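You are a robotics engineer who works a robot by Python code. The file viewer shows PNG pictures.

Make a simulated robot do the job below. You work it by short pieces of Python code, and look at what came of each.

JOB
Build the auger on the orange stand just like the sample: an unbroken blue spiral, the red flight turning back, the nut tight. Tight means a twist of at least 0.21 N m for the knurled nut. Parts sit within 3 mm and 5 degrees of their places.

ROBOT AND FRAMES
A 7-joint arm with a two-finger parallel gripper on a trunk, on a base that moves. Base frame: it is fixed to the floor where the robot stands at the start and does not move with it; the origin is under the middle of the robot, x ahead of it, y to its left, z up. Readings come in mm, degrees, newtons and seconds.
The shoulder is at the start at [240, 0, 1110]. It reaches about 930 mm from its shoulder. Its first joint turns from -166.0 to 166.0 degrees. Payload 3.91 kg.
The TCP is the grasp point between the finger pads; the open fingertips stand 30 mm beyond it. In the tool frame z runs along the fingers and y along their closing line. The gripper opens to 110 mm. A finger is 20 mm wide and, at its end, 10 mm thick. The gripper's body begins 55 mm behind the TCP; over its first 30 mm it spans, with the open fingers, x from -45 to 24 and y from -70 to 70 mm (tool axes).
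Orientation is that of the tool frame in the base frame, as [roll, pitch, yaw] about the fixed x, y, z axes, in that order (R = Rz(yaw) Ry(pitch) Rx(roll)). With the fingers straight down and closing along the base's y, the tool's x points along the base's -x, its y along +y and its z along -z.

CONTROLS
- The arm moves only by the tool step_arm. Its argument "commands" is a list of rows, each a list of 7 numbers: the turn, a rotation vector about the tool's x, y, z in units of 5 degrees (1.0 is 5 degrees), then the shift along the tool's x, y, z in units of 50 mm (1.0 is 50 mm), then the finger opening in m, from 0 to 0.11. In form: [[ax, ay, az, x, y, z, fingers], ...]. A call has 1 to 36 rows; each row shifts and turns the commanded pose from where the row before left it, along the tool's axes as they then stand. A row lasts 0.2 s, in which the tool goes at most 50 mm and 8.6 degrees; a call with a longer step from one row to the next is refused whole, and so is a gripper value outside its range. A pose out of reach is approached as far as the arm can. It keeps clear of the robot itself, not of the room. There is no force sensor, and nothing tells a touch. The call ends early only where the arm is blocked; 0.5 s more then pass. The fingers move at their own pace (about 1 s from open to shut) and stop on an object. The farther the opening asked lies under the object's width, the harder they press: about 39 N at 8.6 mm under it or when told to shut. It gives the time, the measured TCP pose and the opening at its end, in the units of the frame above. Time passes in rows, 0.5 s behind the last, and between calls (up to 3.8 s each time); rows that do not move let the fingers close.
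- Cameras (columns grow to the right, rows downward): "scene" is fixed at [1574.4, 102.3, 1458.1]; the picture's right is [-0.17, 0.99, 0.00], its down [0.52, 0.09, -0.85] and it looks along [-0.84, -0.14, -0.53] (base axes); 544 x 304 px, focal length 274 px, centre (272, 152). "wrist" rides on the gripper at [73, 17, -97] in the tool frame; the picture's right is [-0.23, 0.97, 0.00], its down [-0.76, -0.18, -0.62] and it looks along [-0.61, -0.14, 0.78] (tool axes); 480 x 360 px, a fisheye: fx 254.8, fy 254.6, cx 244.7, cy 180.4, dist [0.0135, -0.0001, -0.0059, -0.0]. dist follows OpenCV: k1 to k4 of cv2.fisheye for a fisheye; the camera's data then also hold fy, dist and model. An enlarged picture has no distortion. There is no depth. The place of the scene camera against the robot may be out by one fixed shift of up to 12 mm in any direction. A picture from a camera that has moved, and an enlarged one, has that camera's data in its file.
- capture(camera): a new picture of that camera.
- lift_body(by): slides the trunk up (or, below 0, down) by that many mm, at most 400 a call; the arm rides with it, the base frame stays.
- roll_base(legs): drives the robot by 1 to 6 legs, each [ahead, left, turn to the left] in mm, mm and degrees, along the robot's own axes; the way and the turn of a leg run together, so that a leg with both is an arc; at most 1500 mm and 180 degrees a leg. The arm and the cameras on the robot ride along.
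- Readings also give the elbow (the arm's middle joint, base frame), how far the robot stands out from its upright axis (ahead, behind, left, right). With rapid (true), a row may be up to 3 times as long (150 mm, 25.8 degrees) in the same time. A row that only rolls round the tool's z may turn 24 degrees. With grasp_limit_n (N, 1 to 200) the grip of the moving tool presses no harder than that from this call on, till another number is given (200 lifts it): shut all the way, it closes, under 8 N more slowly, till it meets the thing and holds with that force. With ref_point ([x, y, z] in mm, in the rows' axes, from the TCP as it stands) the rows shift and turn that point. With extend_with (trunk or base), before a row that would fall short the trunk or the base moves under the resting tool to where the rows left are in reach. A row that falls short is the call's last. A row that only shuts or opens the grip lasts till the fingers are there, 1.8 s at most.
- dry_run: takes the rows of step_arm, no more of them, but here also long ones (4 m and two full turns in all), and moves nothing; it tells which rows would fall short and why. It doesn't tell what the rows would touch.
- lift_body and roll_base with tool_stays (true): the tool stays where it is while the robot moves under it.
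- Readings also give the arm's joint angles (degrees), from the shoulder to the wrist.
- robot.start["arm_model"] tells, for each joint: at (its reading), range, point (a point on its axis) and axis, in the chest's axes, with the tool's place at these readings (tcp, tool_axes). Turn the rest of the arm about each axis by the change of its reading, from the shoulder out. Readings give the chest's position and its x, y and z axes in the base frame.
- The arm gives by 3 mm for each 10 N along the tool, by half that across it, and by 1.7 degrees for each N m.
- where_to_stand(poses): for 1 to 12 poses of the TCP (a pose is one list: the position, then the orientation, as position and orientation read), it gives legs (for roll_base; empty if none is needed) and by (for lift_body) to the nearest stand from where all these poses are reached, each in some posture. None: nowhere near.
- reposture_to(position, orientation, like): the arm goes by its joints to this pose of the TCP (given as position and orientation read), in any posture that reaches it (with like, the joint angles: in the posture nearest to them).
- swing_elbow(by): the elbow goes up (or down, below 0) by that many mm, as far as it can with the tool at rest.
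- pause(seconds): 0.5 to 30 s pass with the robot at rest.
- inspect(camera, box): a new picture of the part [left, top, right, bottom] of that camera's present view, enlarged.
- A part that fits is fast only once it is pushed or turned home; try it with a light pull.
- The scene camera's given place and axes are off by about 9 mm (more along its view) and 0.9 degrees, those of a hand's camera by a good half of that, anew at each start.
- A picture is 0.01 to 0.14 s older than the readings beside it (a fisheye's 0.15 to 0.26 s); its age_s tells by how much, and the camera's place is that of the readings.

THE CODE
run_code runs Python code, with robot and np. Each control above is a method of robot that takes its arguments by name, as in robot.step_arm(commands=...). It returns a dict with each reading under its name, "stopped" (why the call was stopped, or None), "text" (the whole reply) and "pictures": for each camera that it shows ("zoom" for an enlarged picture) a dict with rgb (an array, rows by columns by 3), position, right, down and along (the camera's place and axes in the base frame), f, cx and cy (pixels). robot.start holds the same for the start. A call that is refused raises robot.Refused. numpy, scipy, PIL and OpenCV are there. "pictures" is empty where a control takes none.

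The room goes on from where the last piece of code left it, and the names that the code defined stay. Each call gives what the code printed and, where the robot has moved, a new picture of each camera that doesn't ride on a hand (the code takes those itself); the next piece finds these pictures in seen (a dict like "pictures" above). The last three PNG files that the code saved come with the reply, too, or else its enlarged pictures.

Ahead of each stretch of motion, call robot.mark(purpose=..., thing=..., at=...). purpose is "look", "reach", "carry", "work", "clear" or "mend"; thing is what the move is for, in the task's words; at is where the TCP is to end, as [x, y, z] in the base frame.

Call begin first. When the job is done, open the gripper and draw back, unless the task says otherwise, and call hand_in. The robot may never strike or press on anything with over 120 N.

Request:
begin()

```text
The code runs in /workdir/runs/start0.
clock: 0.0
position: [349.8, 257.7, 1193.5]
orientation: [179.9, 0.1, -180.0]
opening: 110.2
joint angles: [-1.0, 105.9, -46.0, 123.8, -49.2, 113.7, -39.8]
elbow: [577.9, 31.0, 1230.5]
trunk travel left (down, up): [-625.0, 57.0]
robot x, y, heading: [-0.4, 2.1, -0.0]
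stands out: [652.0, 340.0, 340.0, 340.0]
chest position: [140.2, 0.0, 1109.6]
chest axes: [[1.0, 0.0, 0.0], [0.0, 1.0, 0.0], [0.0, 0.0, 1.0]]
at 0 s; pictures: scene
```

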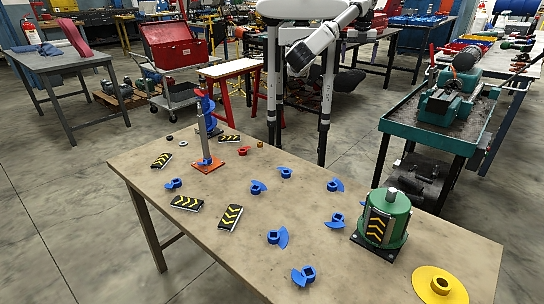

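```python
print(robot.start.keys())
for k,v in robot.start.items():
    if k!='pictures': print(k,v)
from PIL import Image
def save(p,name,s=1):
    im=Image.fromarray(p['rgb'].astype(np.uint8))
    if s!=1: im=im.resize((int(im.width*s),int(im.height*s)),Image.LANCZOS)
    im.save(name)
r=robot.inspect(camera='scene',box=[130,80,290,190]); z=r['pictures']['zoom']; print({k:v for k,v in z.items() if k!='rgb'}, z['rgb'].shape); save(z,'a.png')
r=robot.inspect(camera='scene',box=[230,150,470,304]); z=r['pictures']['zoom']; save(z,'b.png')
r=robot.capture(camera='wrist'); z=r['pictures']['wrist'];print({k:v for k,v in z.items() if k!='rgb'}); save(z,'c.png',2)
```

```text
dict_keys(['stopped', 'text', 'clock', 'position', 'orientation', 'opening', 'joint angles', 'elbow', 'trunk travel left (down, up)', 'robot x, y, heading', 'stands out', 'chest position', 'chest axes', 'pictures', 'arm_model'])
stopped None
text clock: 0.0
position: [349.8, 257.7, 1193.5]
orientation: [179.9, 0.1, -180.0]
opening: 110.2
joint angles: [-1.0, 105.9, -46.0, 123.8, -49.2, 113.7, -39.8]
elbow: [577.9, 31.0, 1230.5]
trunk travel left (down, up): [-625.0, 57.0]
robot x, y, heading: [-0.4, 2.1, -0.0]
stands out: [652.0, 340.0, 340.0, 340.0]
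chest position: [140.2, 0.0, 1109.6]
chest axes: [[1.0, 0.0, 0.0], [0.0, 1.0, 0.0], [0.0, 0.0, 1.0]]
clock 0.0
position [349.8, 257.7, 1193.5]
orientation [179.9, 0.1, -180.0]
opening 110.2
joint angles [-1.0, 105.9, -46.0, 123.8, -49.2, 113.7, -39.8]
elbow [577.9, 31.0, 1230.5]
trunk travel left (down, up) [-625.0, 57.0]
robot x, y, heading [-0.4, 2.1, -0.0]
stands out [652.0, 340.0, 340.0, 340.0]
chest position [140.2, 0.0, 1109.6]
chest axes [[1.0, 0.0, 0.0], [0.0, 1.0, 0.0], [0.0, 0.0, 1.0]]
arm_model {'at': [-1.02, 105.95, -46.02, 123.76, -49.15, 113.7, -39.83], 'range': [[-164.0, 164.0], [-66.0, 124.0], [-147.0, 147.0], [2.0, 147.0], [-164.0, 164.0], [-115.0, 115.0], [-172.0, 172.0]], 'point': [[100.0, 0.0, 100.0], [100.0, 0.0, 0.0], [203.8, 1.8, 29.7], [438.9, 31.4, 122.5], [382.1, 113.4, 190.0], [209.9, 256.9, 288.5], [209.9, 256.9, 218.5]], 'axis': [[0.0, 0.0, -1.0], [0.0177, -0.9998, 0.0], [0.9614, 0.0171, 0.2748], [-0.1854, -0.6978, 0.6919], [-0.7035, 0.5859, 0.4023], [-0.6403, -0.7682, -0.001], [0.0003, 0.001, -1.0]], 'slides': [False, False, False, False, False, False, False], 'tcp': [209.9, 257.1, 83.5], 'tool_axes': [[-1.0, -0.0003, -0.0003], [-0.0003, 1.0, 0.001], [0.0003, 0.001, -1.0]]}
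{'position': array([1574.4,  102.3, 1458.1]), 'right': array([-0.1707,  0.9853,  0.    ]), 'down': array([ 0.5221,  0.0904, -0.8481]), 'along': array([-0.8357, -0.1448, -0.5298]), 'f': 756.8, 'cx': 443.3, 'cy': 199.0, 'age_s': 0.054} (304, 544, 3)
{'position': array([ 277.3,  274.7, 1290.2]), 'right': array([ 2.277e-01,  9.737e-01, -2.000e-04]), 'down': array([ 0.7616, -0.1779,  0.6231]), 'along': array([ 0.6067, -0.142 , -0.7822]), 'f': 254.8, 'cx': 244.7, 'cy': 180.4, 'fy': 254.6, 'dist': array([ 0.0135, -0.0001, -0.0059, -0.    ]), 'model': 'fisheye', 'age_s': 0.189}
at 0 s; pictures: a.png, b.png, c.png
```

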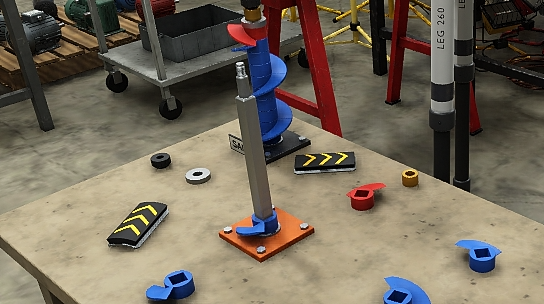

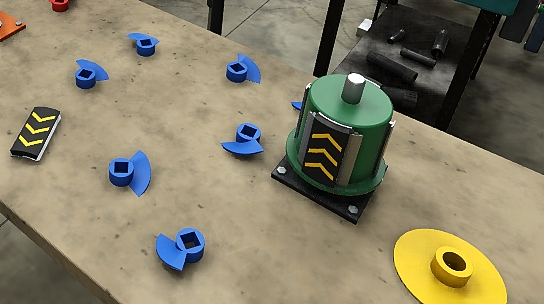

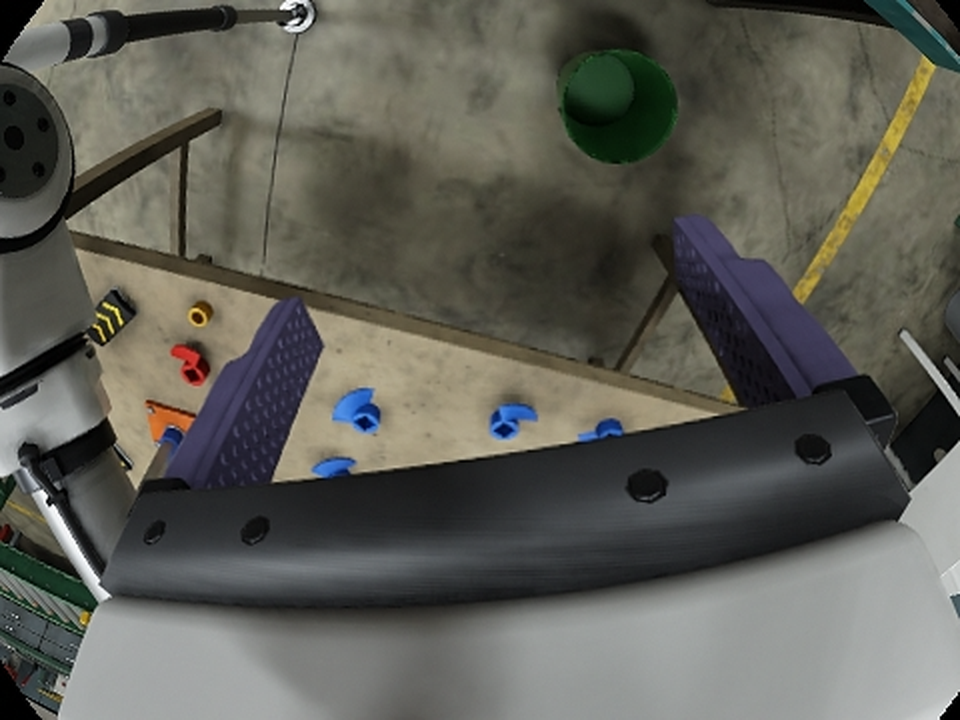

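```python
def zoom(cam,box,name=None,s=1):
    r=robot.inspect(camera=cam,box=box); z=r['pictures']['zoom']
    if name: save(z,name,s)
    return z
z1=zoom('scene',[170,80,260,131],'a.png',2)
z2=zoom('scene',[170,105,260,156],'b.png',2)
z3=zoom('scene',[165,130,255,181],'c.png',2)
print(z1['f'],z1['rgb'].shape)
```

```text
1632.2 (304, 544, 3)
at 0 s; pictures: a.png, b.png, c.png
```

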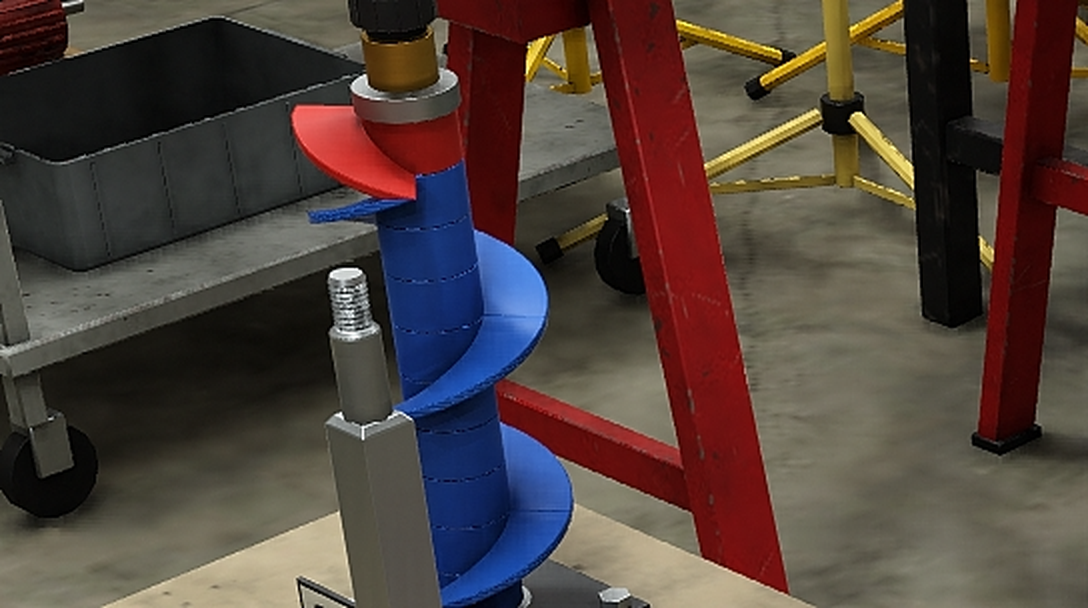

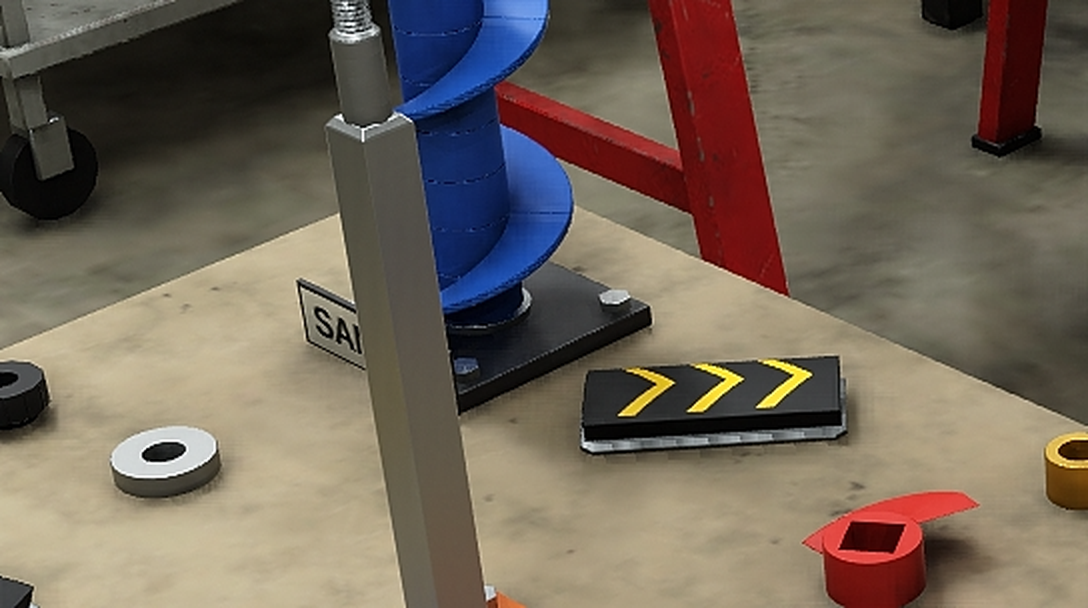

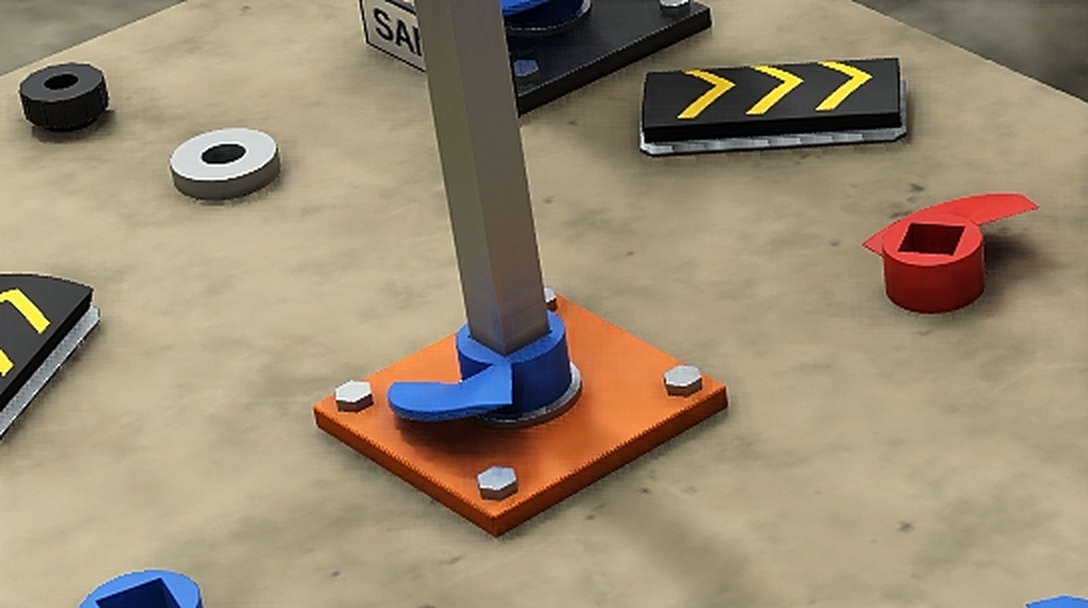

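```python
z1=zoom('scene',[160,70,250,121],'a.png',2)
z2=zoom('scene',[150,160,240,211],'b.png',2)
z3=zoom('scene',[235,155,325,206],'c.png',2)
```

```text
at 0 s; pictures: a.png, b.png, c.png
```

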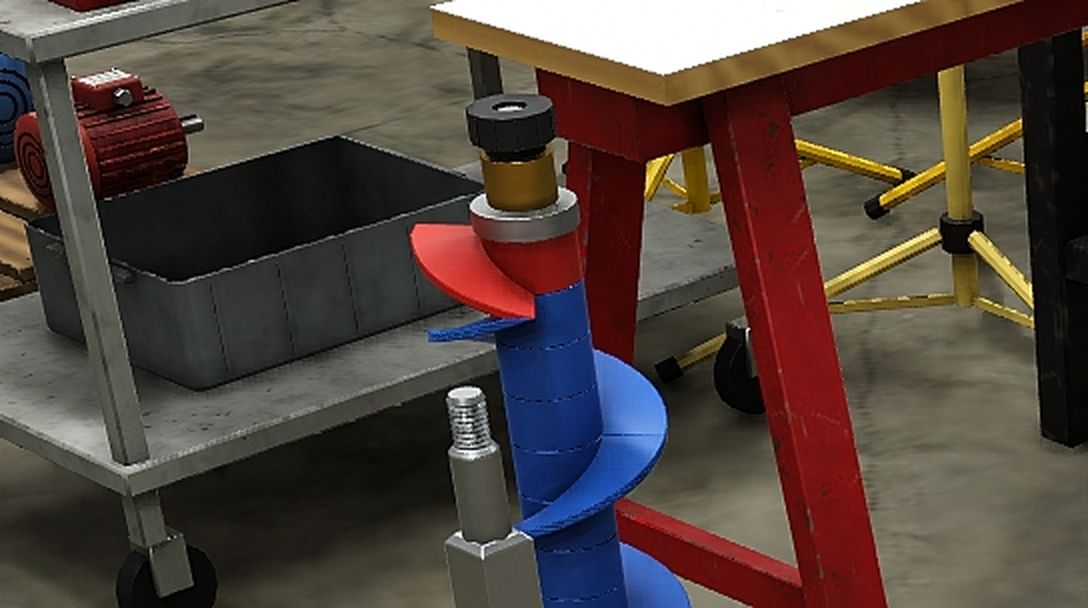

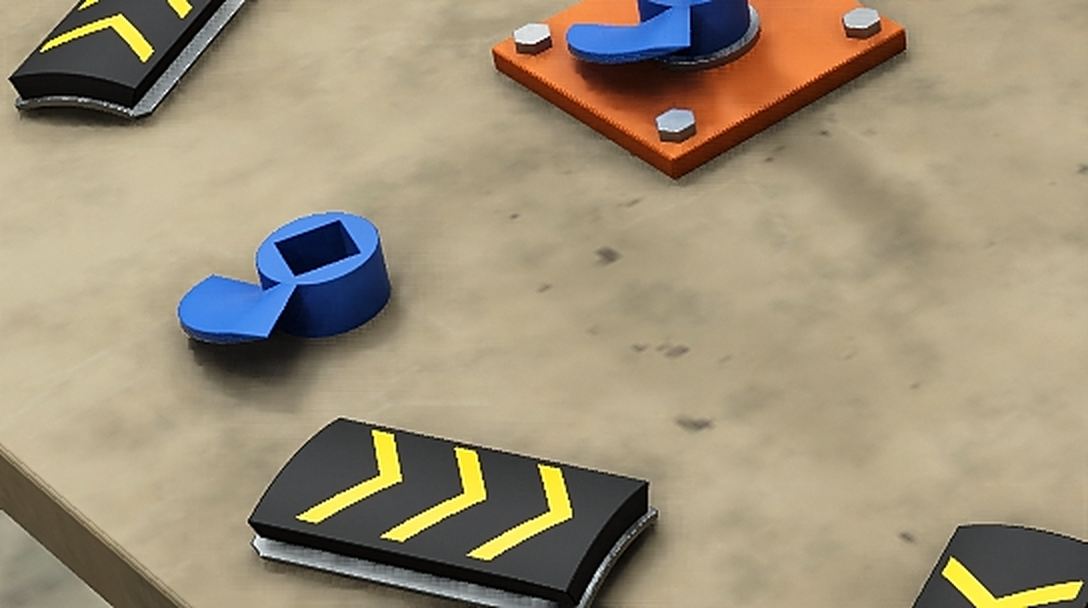

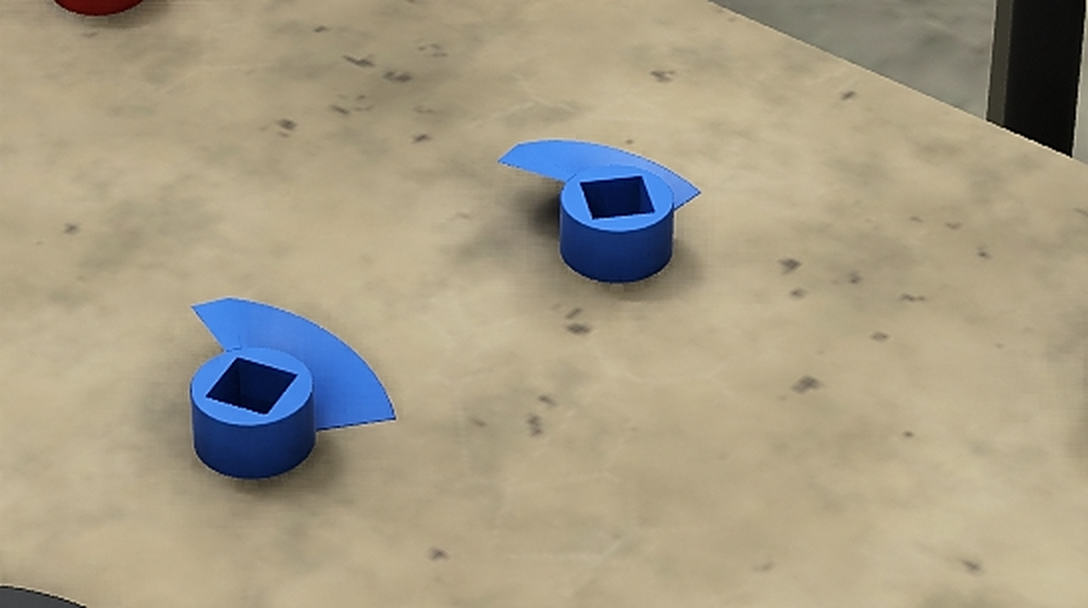

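```python
z1=zoom('scene',[300,170,390,221],'a.png',2)
z2=zoom('scene',[260,205,350,256],'b.png',2)
z3=zoom('scene',[255,245,345,296],'c.png',2)
```

```text
at 0 s; pictures: a.png, b.png, c.png
```

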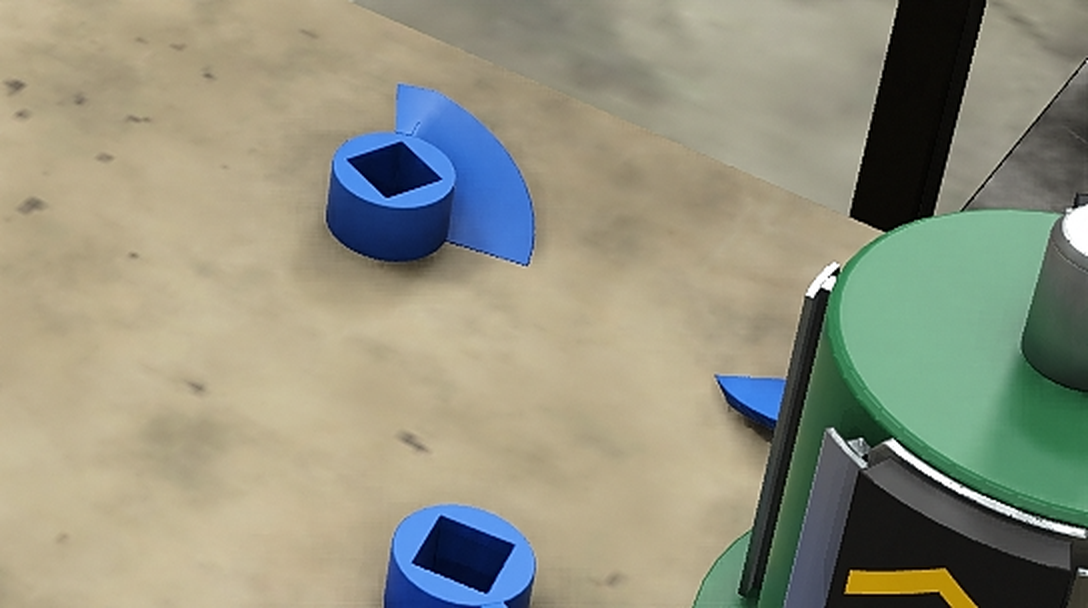

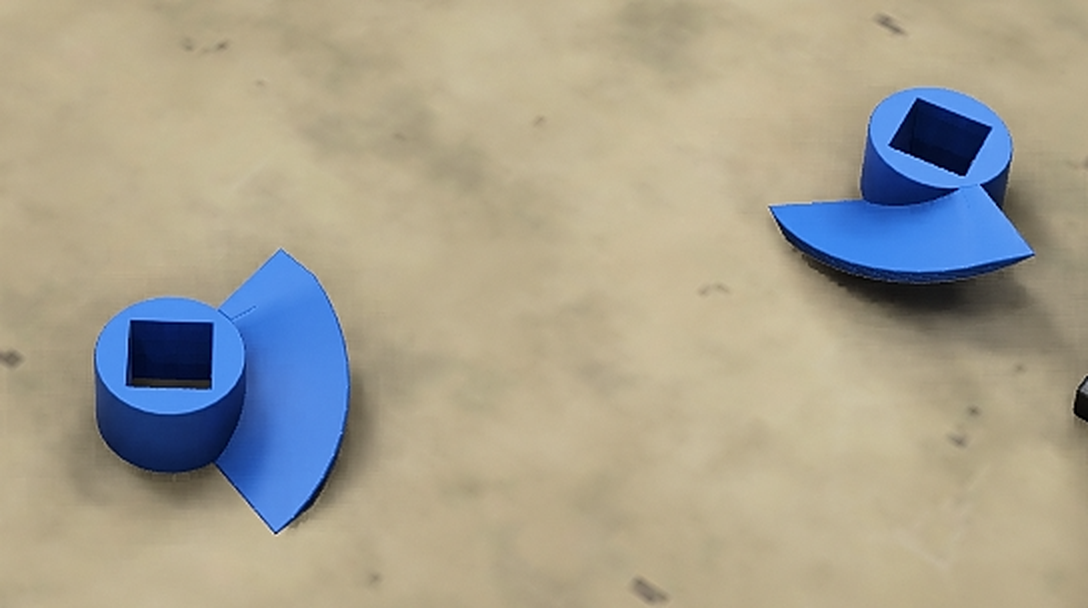

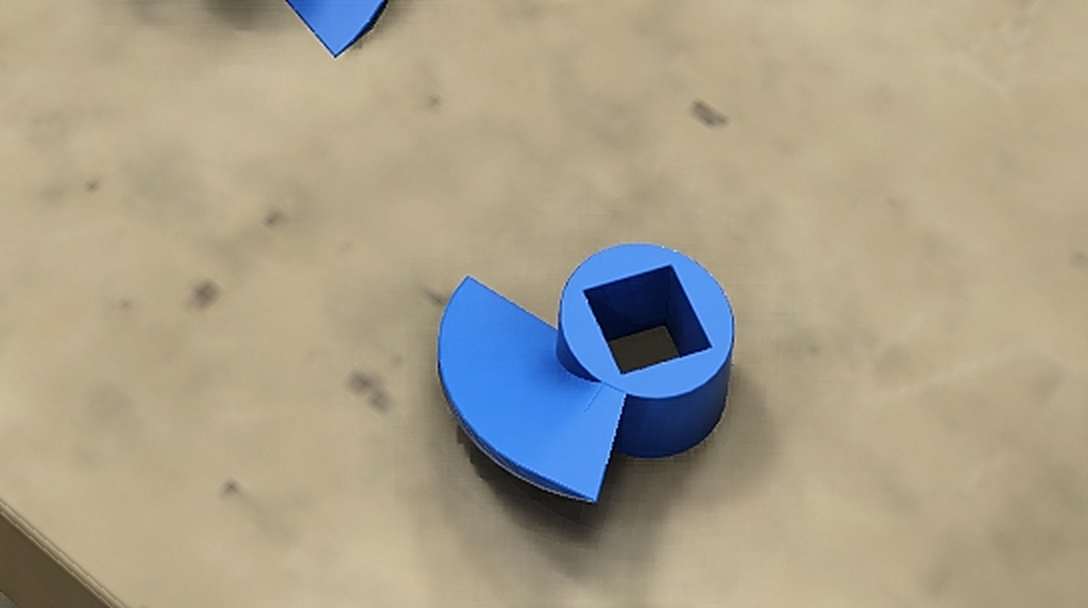

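```python
import cv2, json
from scipy.spatial.transform import Rotation as Rot
from scipy.optimize import least_squares
W0=robot.capture(camera='wrist')['pictures']['wrist']
S0=robot.capture(camera='scene')['pictures']['scene']
def ray(c,u,v):
    if c.get('model')=='fisheye':
        p=cv2.fisheye.undistortPoints(np.array([[[u,v]]],float),np.array([[c['f'],0,c['cx']],[0,c['fy'],c['cy']],[0,0,1]]),np.array(c['dist'],float))[0,0]
        x,y=p
    else:
        x=(u-c['cx'])/c['f']; y=(v-c['cy'])/c.get('fy',c['f'])
    d=x*np.array(c['right'])+y*np.array(c['down'])+np.array(c['along'])
    return np.array(c['position'],float), d/np.linalg.norm(d)
def proj(c,P):
    P=np.atleast_2d(np.array(P,float))-c['position']
    X=P@c['right'];Y=P@c['down'];Z=P@c['along']
    if c.get('model')=='fisheye':
        r=np.hypot(X,Y)+1e-12; th=np.arctan2(r,Z); k=c['dist']
        td=th*(1+k[0]*th**2+k[1]*th**4+k[2]*th**6+k[3]*th**8)
        return np.stack([c['f']*td*X/r+c['cx'],c['fy']*td*Y/r+c['cy']],1)
    return np.stack([c['f']*X/Z+c['cx'],c.get('fy',c['f'])*Y/Z+c['cy']],1)
def onz(c,u,v,z):
    o,d=ray(c,u,v); return o+d*(z-o[2])/d[2]
def tri(rs):
    A=np.zeros((3,3));b=np.zeros(3)
    for o,d in rs:
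        M=np.eye(3)-np.outer(d,d);A+=M;b+=M@o
    p=np.linalg.solve(A,b)
    return p,[np.linalg.norm(np.cross(p-o,d)) for o,d in rs]
w1=zoom('wrist',[60,135,160,225],'a.png',2)
w2=zoom('wrist',[145,170,245,250],'b.png',2)
w3=zoom('wrist',[230,170,330,250],'c.png',2)
for w in (w1,w2,w3): print({k:v for k,v in w.items() if k!='rgb'}, w['rgb'].shape)
```

```text
{'position': array([ 277.3,  274.7, 1290.2]), 'right': array([ 2.277e-01,  9.737e-01, -2.000e-04]), 'down': array([ 0.7616, -0.1779,  0.6231]), 'along': array([ 0.6067, -0.142 , -0.7822]), 'f': 880.4, 'cx': 783.0, 'cy': 241.5, 'age_s': 0.189} (480, 480, 3)
{'position': array([ 277.3,  274.7, 1290.2]), 'right': array([ 2.277e-01,  9.737e-01, -2.000e-04]), 'down': array([ 0.7616, -0.1779,  0.6231]), 'along': array([ 0.6067, -0.142 , -0.7822]), 'f': 1133.8, 'cx': 478.7, 'cy': 96.7, 'age_s': 0.189} (480, 480, 3)
{'position': array([ 277.3,  274.7, 1290.2]), 'right': array([ 2.277e-01,  9.737e-01, -2.000e-04]), 'down': array([ 0.7616, -0.1779,  0.6231]), 'along': array([ 0.6067, -0.142 , -0.7822]), 'f': 1156.0, 'cx': 68.2, 'cy': 96.2, 'age_s': 0.189} (480, 480, 3)
at 0 s; pictures: a.png, b.png, c.png
```

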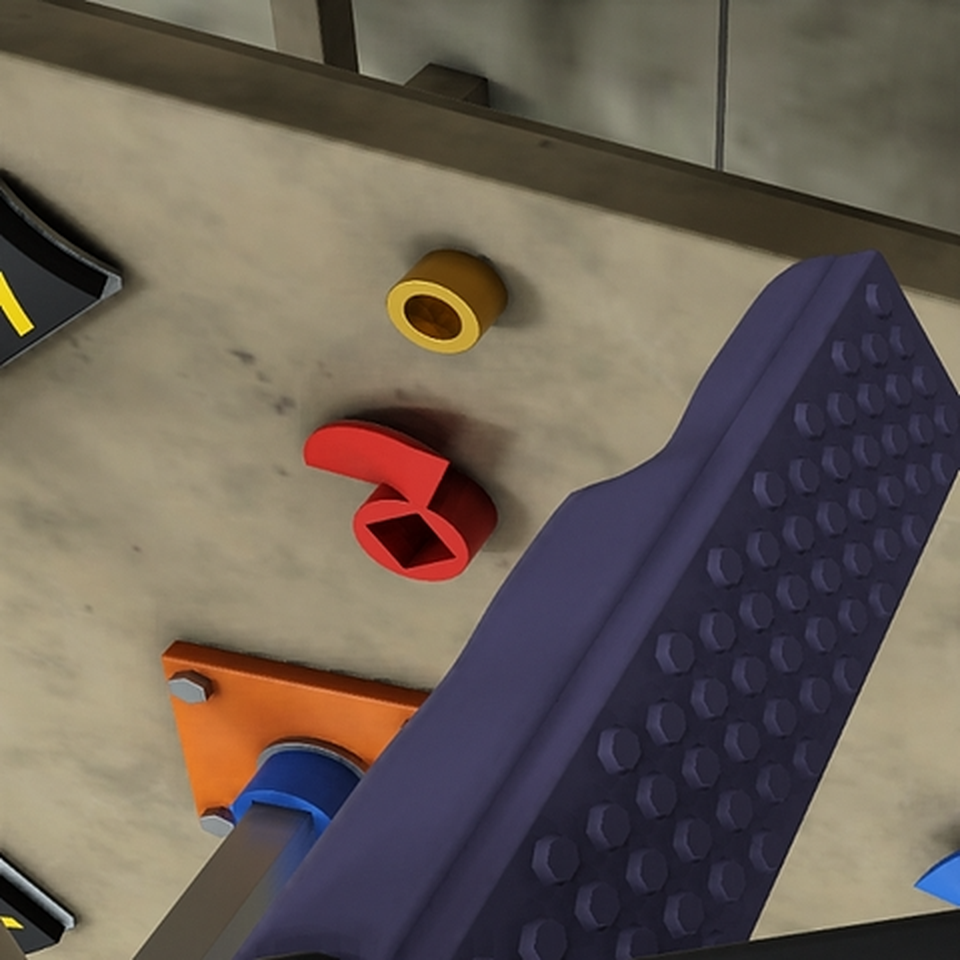

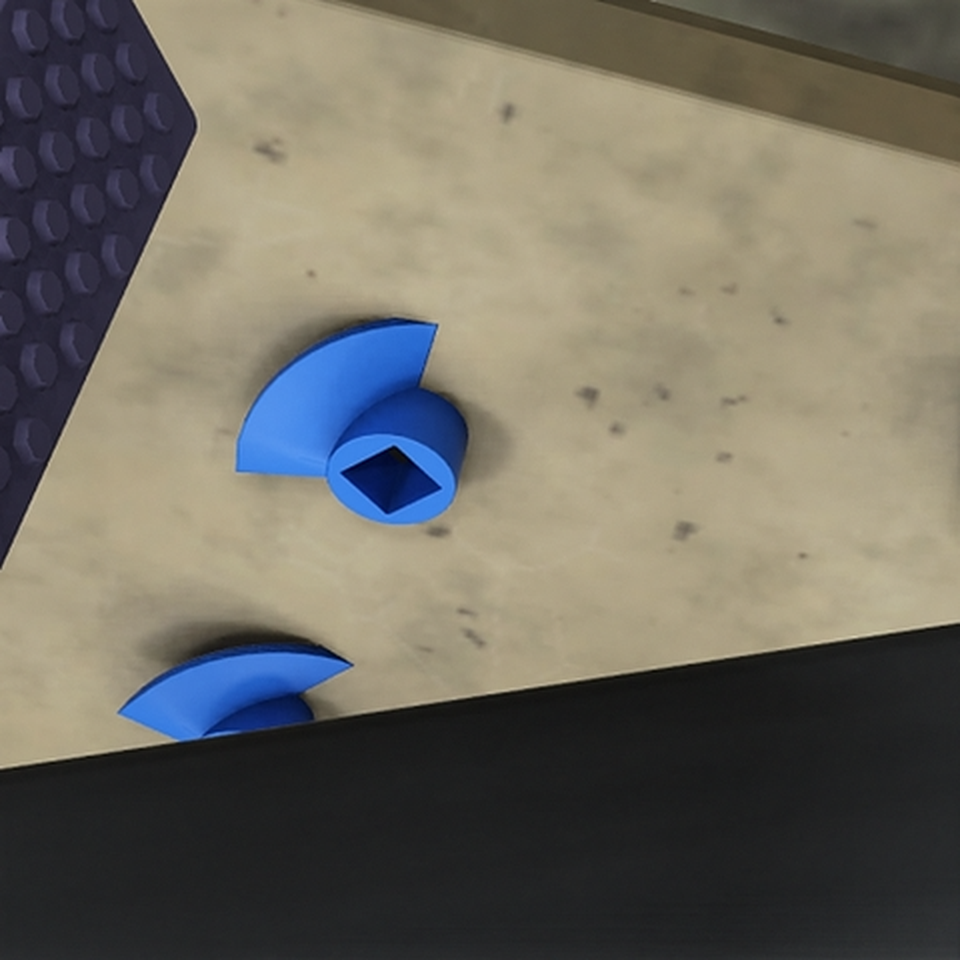

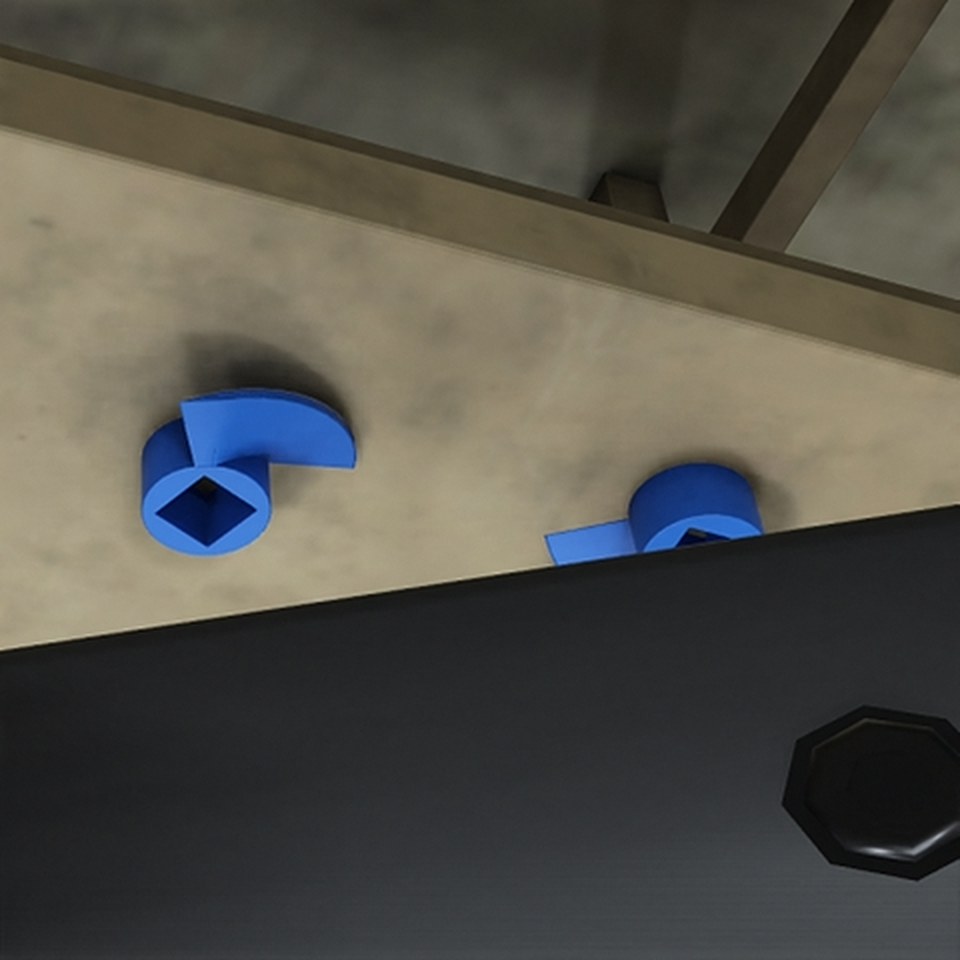

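```python
SZ={}
for n,b in dict(top=[160,70,250,121],samp=[170,80,260,131],mid=[170,105,260,156],stand=[165,130,255,181],f1=[150,160,240,211],f23=[235,155,325,206],f4=[300,170,390,221],f67=[260,205,350,256],f8=[255,245,345,296]).items():
    SZ[n]=zoom('scene',b)
def r2(c,U,V,s=2): return ray(c,(U+.5)/s-.5,(V+.5)/s-.5)
def oz(c,U,V,z,s=2): return onz(c,(U+.5)/s-.5,(V+.5)/s-.5,z)
np.set_printoptions(precision=1,suppress=True)
pairs={'red':(r2(SZ['stand'],932,238),r2(w1,411,540)),
'f3':(r2(SZ['f23'],617,197),r2(w2,392,479)),
'f4':(r2(SZ['f4'],394,169),r2(w3,206,511)),
'spot1':(r2(SZ['f23'],790,264),r2(w2,588,395)),
'spot2':(r2(SZ['f23'],805,383),r2(w2,684,529)),
'spot3':(r2(SZ['f23'],577,328),r2(w2,438,531)),
'spot4':(r2(SZ['f23'],661,75),r2(w2,508,111)),
'bolt':(r2(SZ['stand'],547,293),r2(w1,189,685)),
'f3tip':(r2(SZ['f23'],498,161),r2(w2,236,471)),
'f3tip2':(r2(SZ['f23'],701,192),r2(w2,437,324)),
}
for k,v in pairs.items(): print(k,*tri(v))
```

```text
red [ 573.  -206.   821.6] [np.float64(2.1622860913027293), np.float64(2.1622860913027036)]
f3 [705.1   6.4 823.5] [np.float64(1.6385398158550937), np.float64(1.6385398158550868)]
f4 [757.2 184.4 825. ] [np.float64(1.4582769433848204), np.float64(1.4582769433847051)]
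spot1 [704.4  64.3 802.7] [np.float64(1.8015179366377625), np.float64(1.8015179366378231)]
spot2 [765.7  74.4 802.9] [np.float64(1.4928512310064654), np.float64(1.4928512310064923)]
spot3 [749.4  -0.4 802.4] [np.float64(1.7767769225983654), np.float64(1.7767769225983605)]
spot4 [608.   40.1 795.4] [np.float64(30.46603006022492), np.float64(30.466030060224906)]
bolt [ 621.8 -339.8  814.1] [np.float64(2.846311343793466), np.float64(2.846311343793375)]
f3tip [691.4 -35.9 823.7] [np.float64(2.107768099517453), np.float64(2.1077680995174872)]
f3tip2 [668.2  30.9 802.2] [np.float64(1.8338129614069485), np.float64(1.833812961406866)]
at 0 s; pictures: 025_zoom.png, 026_zoom.png, 027_zoom.png
```

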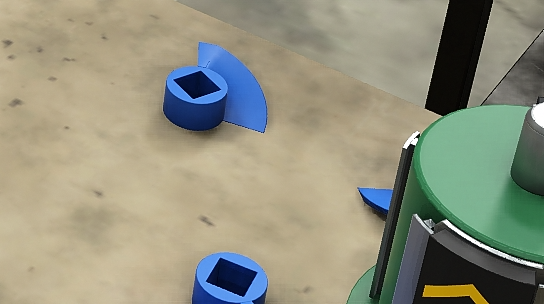

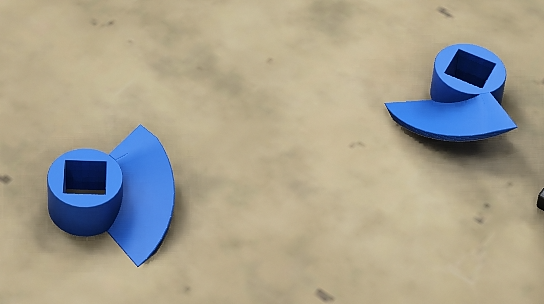

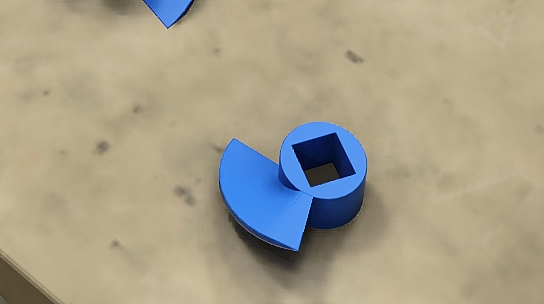

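```python
ZT=801; H=23
def sq(c,pts,z):
    P=np.array([oz(c,*p,z) for p in pts]); ce=P.mean(0)
    d=P-ce; a=np.degrees(np.arctan2(d[:,1],d[:,0])); 
    return ce, np.linalg.norm(d,axis=1)*2**.5, a
FL={'f1':('f1',[(274,241),(339,221),(360,253),(295,276)],(266,336),(213,275)),
'f2':('f23',[(238,358),(297,373),(267,415),(206,397)],(192,306),(396,418)),
'f3':('f23',[(580,182),(642,176),(654,212),(592,219)],(498,161),(701,192)),
'f4':('f4',[(346,159),(402,141),(442,179),(388,198)],(398,84),(529,265)),
'f6':('f67',[(917,98),(992,126),(965,176),(889,146)],(1034,254),(769,207)),
'f7':('f67',[(130,320),(213,322),(211,389),(127,386)],(281,249),(276,533)),
'f8':('f8',[(583,291),(671,265),(711,347),(621,374)],(597,502),(468,277)),
'red':('stand',[(912,223),(966,225),(953,254),(897,251)],(1039,207),(862,245))}
for k,(n,pts,hi,lo) in FL.items():
    ce,s,a=sq(SZ[n],pts,ZT+H)
    h=oz(SZ[n],*hi,ZT+H)-ce; l=oz(SZ[n],*lo,ZT+3)-ce
    print(k,ce,s,a,'hi',np.hypot(*h[:2]).round(1),np.degrees(np.arctan2(h[1],h[0])).round(1),'lo',np.hypot(*l[:2]).round(1),np.degrees(np.arctan2(l[1],l[0])).round(1))
c=SZ['stand']
print('plate',[oz(c,*p,ZT+10) for p in [(314,405),(497,516),(728,386),(560,294)]])
print('bolts',[oz(c,*p,ZT+15) for p in [(352,391),(497,477),(683,375),(547,293)]])
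print('washer',oz(c,224,154,ZT+8),'nut',oz(c,61,80,ZT+18))
print('sleeve',oz(w1,433,316,ZT+20))
print('hub edges',oz(SZ['f8'],560,320,ZT+H),oz(SZ['f8'],734,322,ZT+H))
print('table',[onz(S0,*p,ZT) for p in [(106,161),(203,121),(503,245)]])
print('drum',onz(S0,392,189,ZT+150),onz(S0,392,189,ZT+180), onz(S0,350,238,ZT),onz(S0,392,264,ZT))
print('f5',oz(w3,700,552,ZT+H),oz(w3,545,535,ZT+3))
```

```text
f1 [ 835.5 -390.7  824. ] [21.1 19.7 20.5 20.5] [-93.1 177.8  88.9  -0.5] hi 43.3 6.4 lo 42.0 -96.0
f2 [822.3 -88.8 824. ] [20.  20.8 20.9 20.8] [-149.5  123.9   30.4  -58.5] hi 44.3 -142.1 lo 44.3 111.1
f3 [707.    8.1 824. ] [20.6 20.9 20.3 21.1] [-115.7  153.2   64.7  -25.8] hi 44.0 -107.9 lo 43.0 144.8
f4 [756.2 186.1 824. ] [21.1 20.9 20.6 20.9] [-99.6 170.2  80.3  -8.3] hi 44.2 177.8 lo 45.1 71.0
f6 [918.5 202.1 824. ] [20.6 21.2 20.8 21. ] [-156.3  114.3   23.4  -66.3] hi 44.1 30.3 lo 45.1 -72.3
f7 [1026.3   12.1  824. ] [20.8 20.9 20.9 20.6] [-127.3  143.2   52.   -36.9] hi 44.5 150.0 lo 45.1 44.0
f8 [1130.6  120.8  824. ] [20.7 20.9 20.8 20.8] [-107.3  162.1   72.6  -18. ] hi 44.3 -9.8 lo 43.4 -114.0
red [ 579.5 -202.5  824. ] [19.4 21.4 20.  21.4] [-132.1  138.2   47.9  -43.3] hi 44.4 130.2 lo 41.0 -122.4
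plate [array([ 704.1, -392.7,  811. ]), array([ 755.2, -305.4,  811. ]), array([ 668.1, -253.7,  811. ]), array([ 620.6, -333.6,  811. ])]
bolts [array([ 700.5, -379.4,  816. ]), array([ 740.6, -310.4,  816. ]), array([ 671.1, -268.7,  816. ]), array([ 628.2, -335.2,  816. ])]
washer [ 542.1 -502.9  809. ] nut [ 513.1 -585.3  819. ]
sleeve [ 493.5 -144.6  821. ]
hub edges [1134.1  102.4  824. ] [1128.2  139.4  824. ]
table [array([ 731.9, -768.7,  801. ]), array([ 284.1, -508.7,  801. ]), array([929.7, 678.5, 801. ])]
drum [913.4 337.8 951. ] [952.5 323.9 981. ] [979.9 237.9 801. ] [1052.   345.1  801. ]
f5 [808.1 320.6 824. ] [812.5 277.2 804. ]
at 0 s; pictures: none, as the robot has not moved
```

```python
import time
print(proj(S0,[350,258,1193]))
g=zoom('scene',[315,0,405,51],'a.png',2)
g2=zoom('scene',[230,0,410,101],'b.png',2)
g3=zoom('scene',[200,0,500,170],'c.png',2)
```

```text
[[359.   55.9]]
at 0 s; pictures: a.png, b.png, c.png
```

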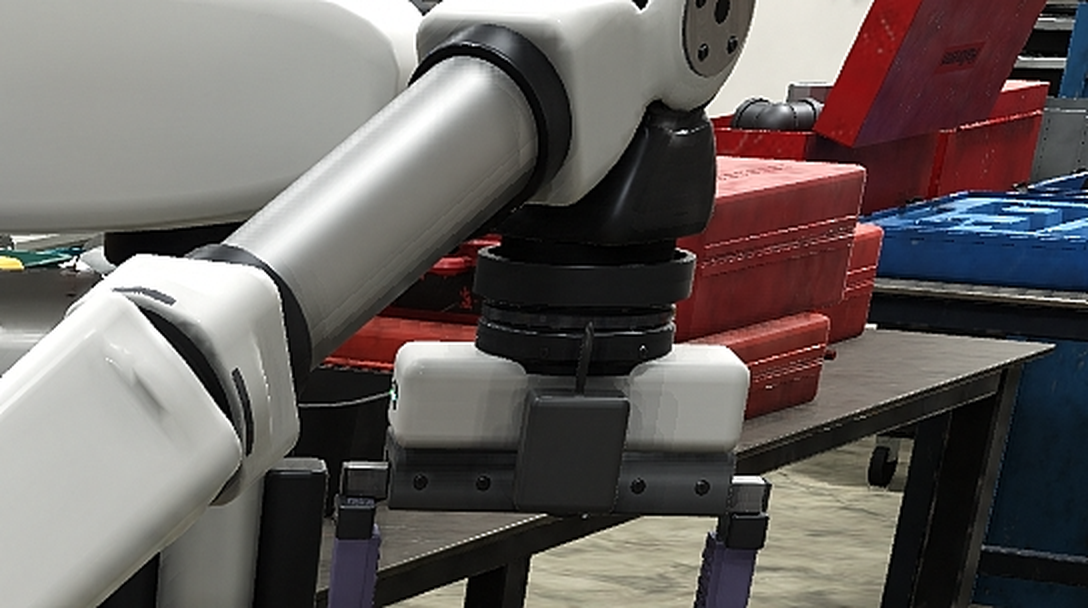

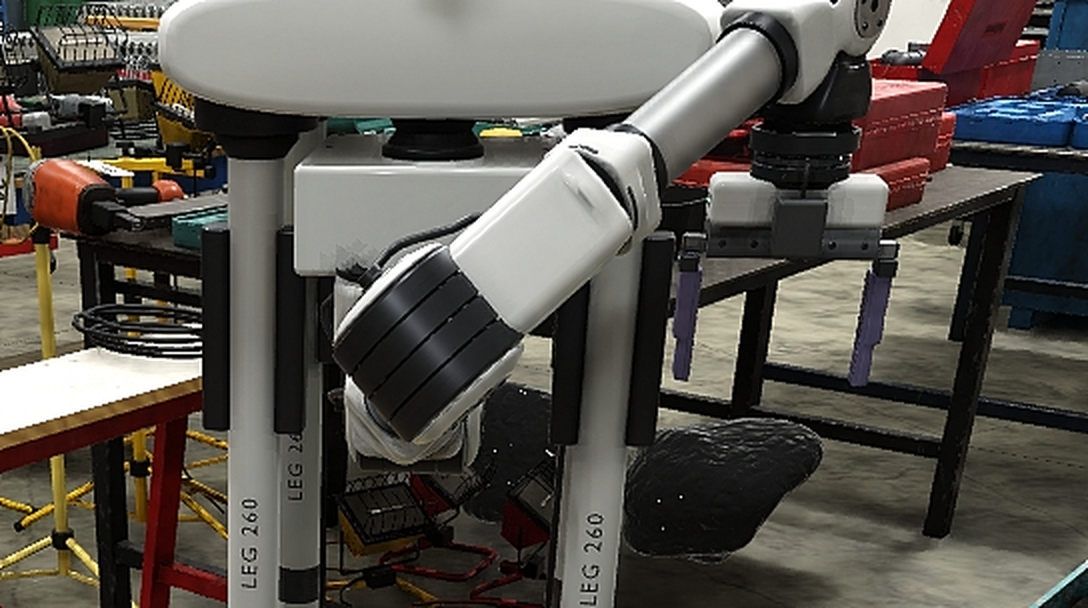

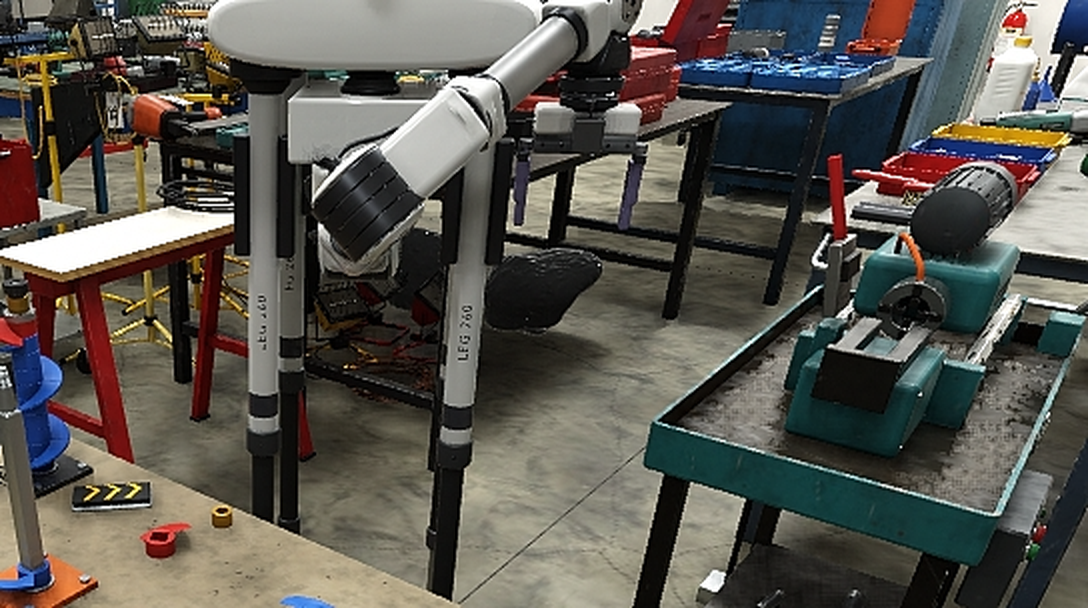

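```python
def zat(c,U,V,xy,s=2):
    o,d=r2(c,U,V,s); t=((xy[0]-o[0])*d[0]+(xy[1]-o[1])*d[1])/(d[0]**2+d[1]**2); return o+t*d
st=oz(SZ['stand'],519,387,ZT+13); print('stand ring centre',st)
st=np.array([686.,-322.])
print('hub1 top',zat(SZ['stand'],511,337,st))
print('square top',zat(SZ['samp'],369,421,st),'round top',zat(SZ['samp'],354,331,st),'stud top',zat(SZ['samp'],346,274,st))
print('sq corners',[oz(SZ['samp'],*p,1042) for p in [(326,424),(365,440),(415,419)]])
print('first flight hi tip',oz(SZ['stand'],510,402,ZT+13+23)-[*st,0])
print('sample plate',[oz(SZ['mid'],*p,ZT+10) for p in [(458,392),(651,306)]], oz(SZ['mid'],478,305,ZT+13))
sm=oz(SZ['mid'],478,305,ZT+13)
for n,p in dict(nuttop=(510,106),washertop=(524,204)).items(): print(n,zat(SZ['top'],*p,sm))
print('sign',oz(SZ['mid'],303,343,ZT))
d=zoom('scene',[330,175,450,275],'a.png',2); print(d['rgb'].shape)
wz=zoom('wrist',[0,0,200,150],'b.png',2)
l=zoom('scene',[240,90,380,190],'c.png',2)
r=robot.dry_run(commands=[[0,0,0,-4,-4,2,0.11],[0,0,0,-2,-2,2,0.11]]); print(r)
```

```text
stand ring centre [ 685.4 -324.2  814. ]
hub1 top [ 686.8 -323.7  836. ]
square top [ 687.5 -325.2 1029.6] round top [ 687.7 -325.6 1060. ] stud top [ 687.6 -325.4 1078.8]
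sq corners [array([ 717.6, -324.9, 1042. ]), array([ 726.5, -308.6, 1042. ]), array([ 709.4, -299.5, 1042. ])]
first flight hi tip [ 40.2  13.4 837. ]
sample plate [array([ 478.9, -404.7,  811. ]), array([ 392.8, -351.1,  811. ])] [ 410.  -421.9  814. ]
nuttop [ 410.5 -423.  1079.3]
washertop [ 410.4 -422.8 1040.7]
sign [ 432.4 -493.2  801. ]
(304, 544, 3)
{'stopped': None, 'text': 'every row is in reach', 'every row is in reach': '', 'pictures': {}}
at 0 s; pictures: scene, a.png, b.png, c.png
```

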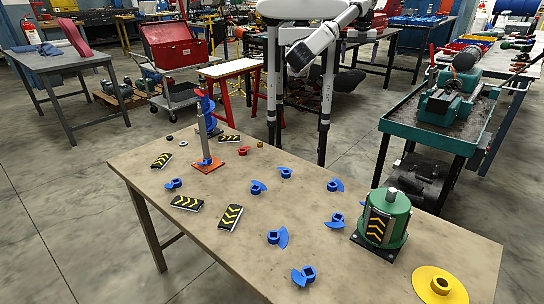

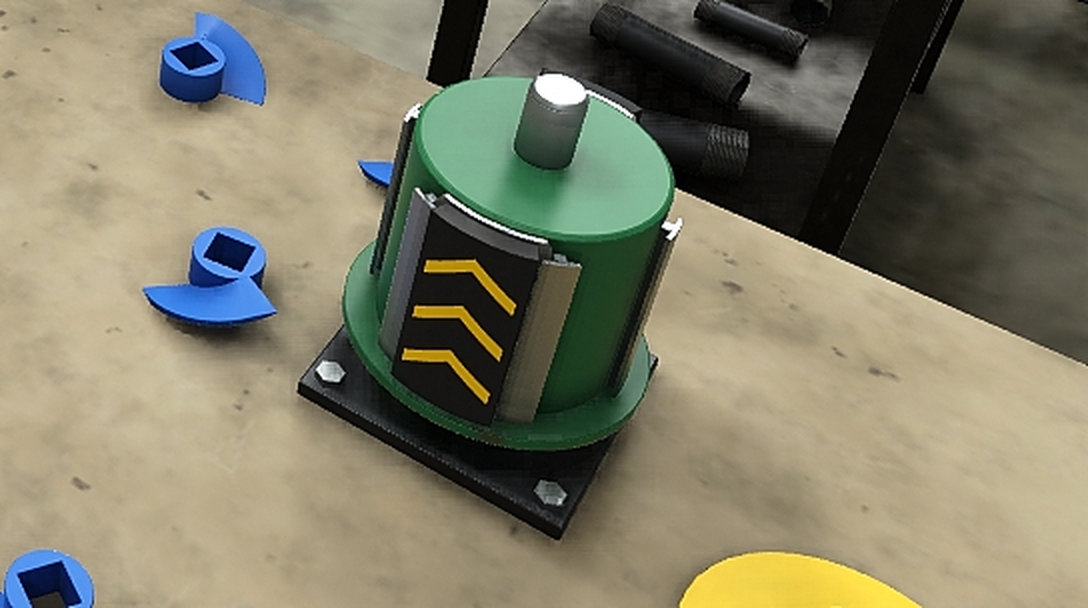

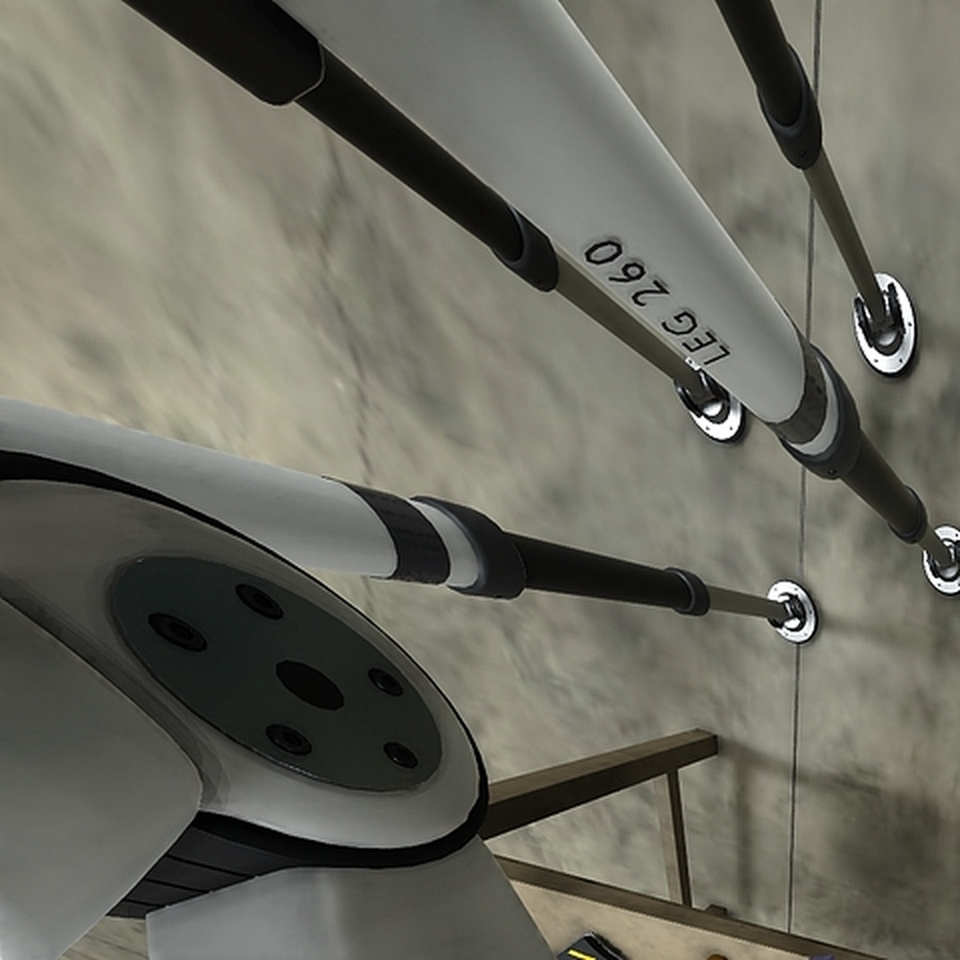

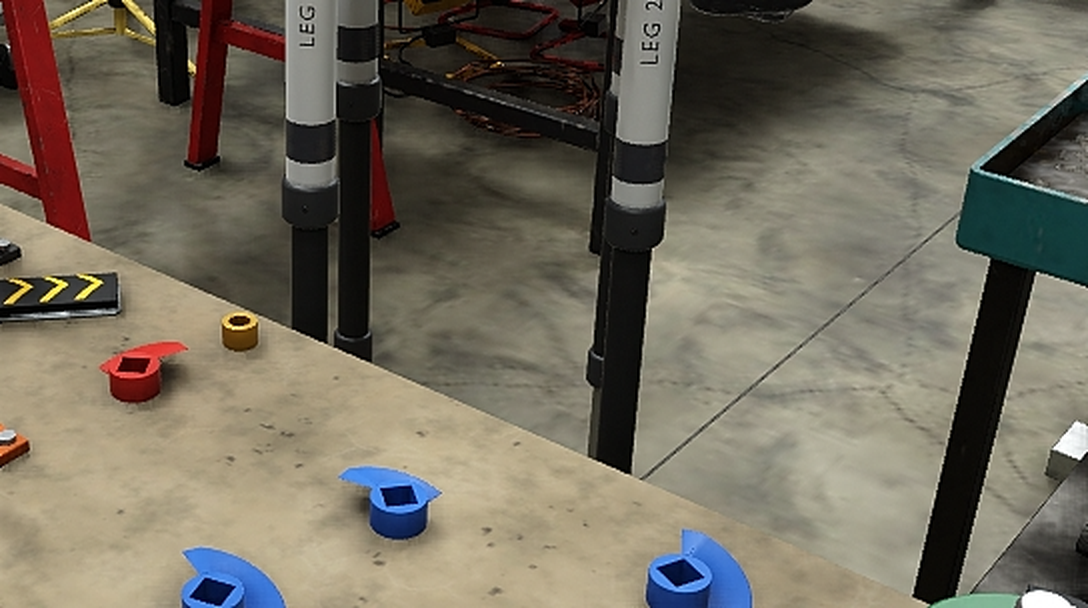

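```python
print('feet',[oz(wz,*p,10) for p in [(793,611),(945,560),(884,325),(712,405)]])
print('table leg',oz(wz,708,745,0), onz(W0,330,120,0))
print('bucket bottom',onz(W0,300,44,5), [onz(W0,309,53,z) for z in (200,250,300)], onz(W0,339,53,250))
print('cart',[onz(S0,*p,z) for p,z in [((379,120),800),((476,146),800),((379,120),700),((379,120),900)]])
print('cart leg', onz(S0,371,200,0),onz(S0,371,180,0))
P=[oz(d,*p,ZT+12) for p in [(297,385),(561,526),(658,360)]]; print('drum plate',P)
dc=(P[0]+P[2])/2; print(dc, zat(d,545,157,dc), zat(d,561,90,dc))
c=SZ['stand']
for n,ps in dict(padA=[(647,72),(899,58),(906,136),(641,153)]).items(): print(n,[oz(c,*p,ZT+8) for p in ps])
print('padB',[onz(S0,*p,ZT+8) for p in [(150,167),(159,170),(173,154),(163,152)]])
print('padC',[onz(S0,*p,ZT+8) for p in [(170,205),(198,212),(205,202),(178,195)]])
print('padD',[onz(S0,*p,ZT+8) for p in [(217,227),(232,231),(243,207),(230,203)]])
a=zoom('wrist',[230,0,480,190],'a.png',2)
save(S0,'b.png',2)
```

```text
feet [array([ 127.7, -163.6,   10. ]), array([126.7, 164. ,  10. ]), array([-153.3,  156.1,   10. ]), array([-144.9, -160.7,   10. ])]
table leg [ 300.5 -489.4    0. ] [959.4 614.7   0. ]
bucket bottom [504.1 499.3   5. ] [array([514.8, 497.6, 200. ]), array([503.9, 487.4, 250. ]), array([493. , 477.1, 300. ])] [520.7 615.  250. ]
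cart [array([102.2, 453.3, 800. ]), array([320.1, 858.4, 800. ]), array([-121.5,  506.6,  700. ]), array([325.9, 399.9, 900. ])]
cart leg [-157.5  590.8    0. ] [-421.7  624.3    0. ]
drum plate [array([992. , 233.3, 813. ]), array([1052.9,  344.1,  813. ]), array([945.6, 410. , 813. ])]
[968.8 321.6 813. ] [968.9 322.  953.2] [968.4 320.4 991.1]
padA [array([ 448.7, -360.3,  809. ]), array([ 419.1, -260.8,  809. ]), array([ 482. , -240.4,  809. ]), array([ 513.1, -340.3,  809. ])]
padB [array([ 751. , -549.7,  809. ]), array([ 764.2, -502.4,  809. ]), array([ 641.7, -503.7,  809. ]), array([ 633.8, -555.7,  809. ])]
padC [array([ 946.7, -360.1,  809. ]), array([ 962. , -252.6,  809. ]), array([ 912.1, -247.9,  809. ]), array([ 893.9, -356.7,  809. ])]
padD [array([1013.6, -168.5,  809. ]), array([1021.2, -117.8,  809. ]), array([ 913.6, -111.9,  809. ]), array([ 902.2, -161.1,  809. ])]
at 0 s; pictures: a.png, b.png
```

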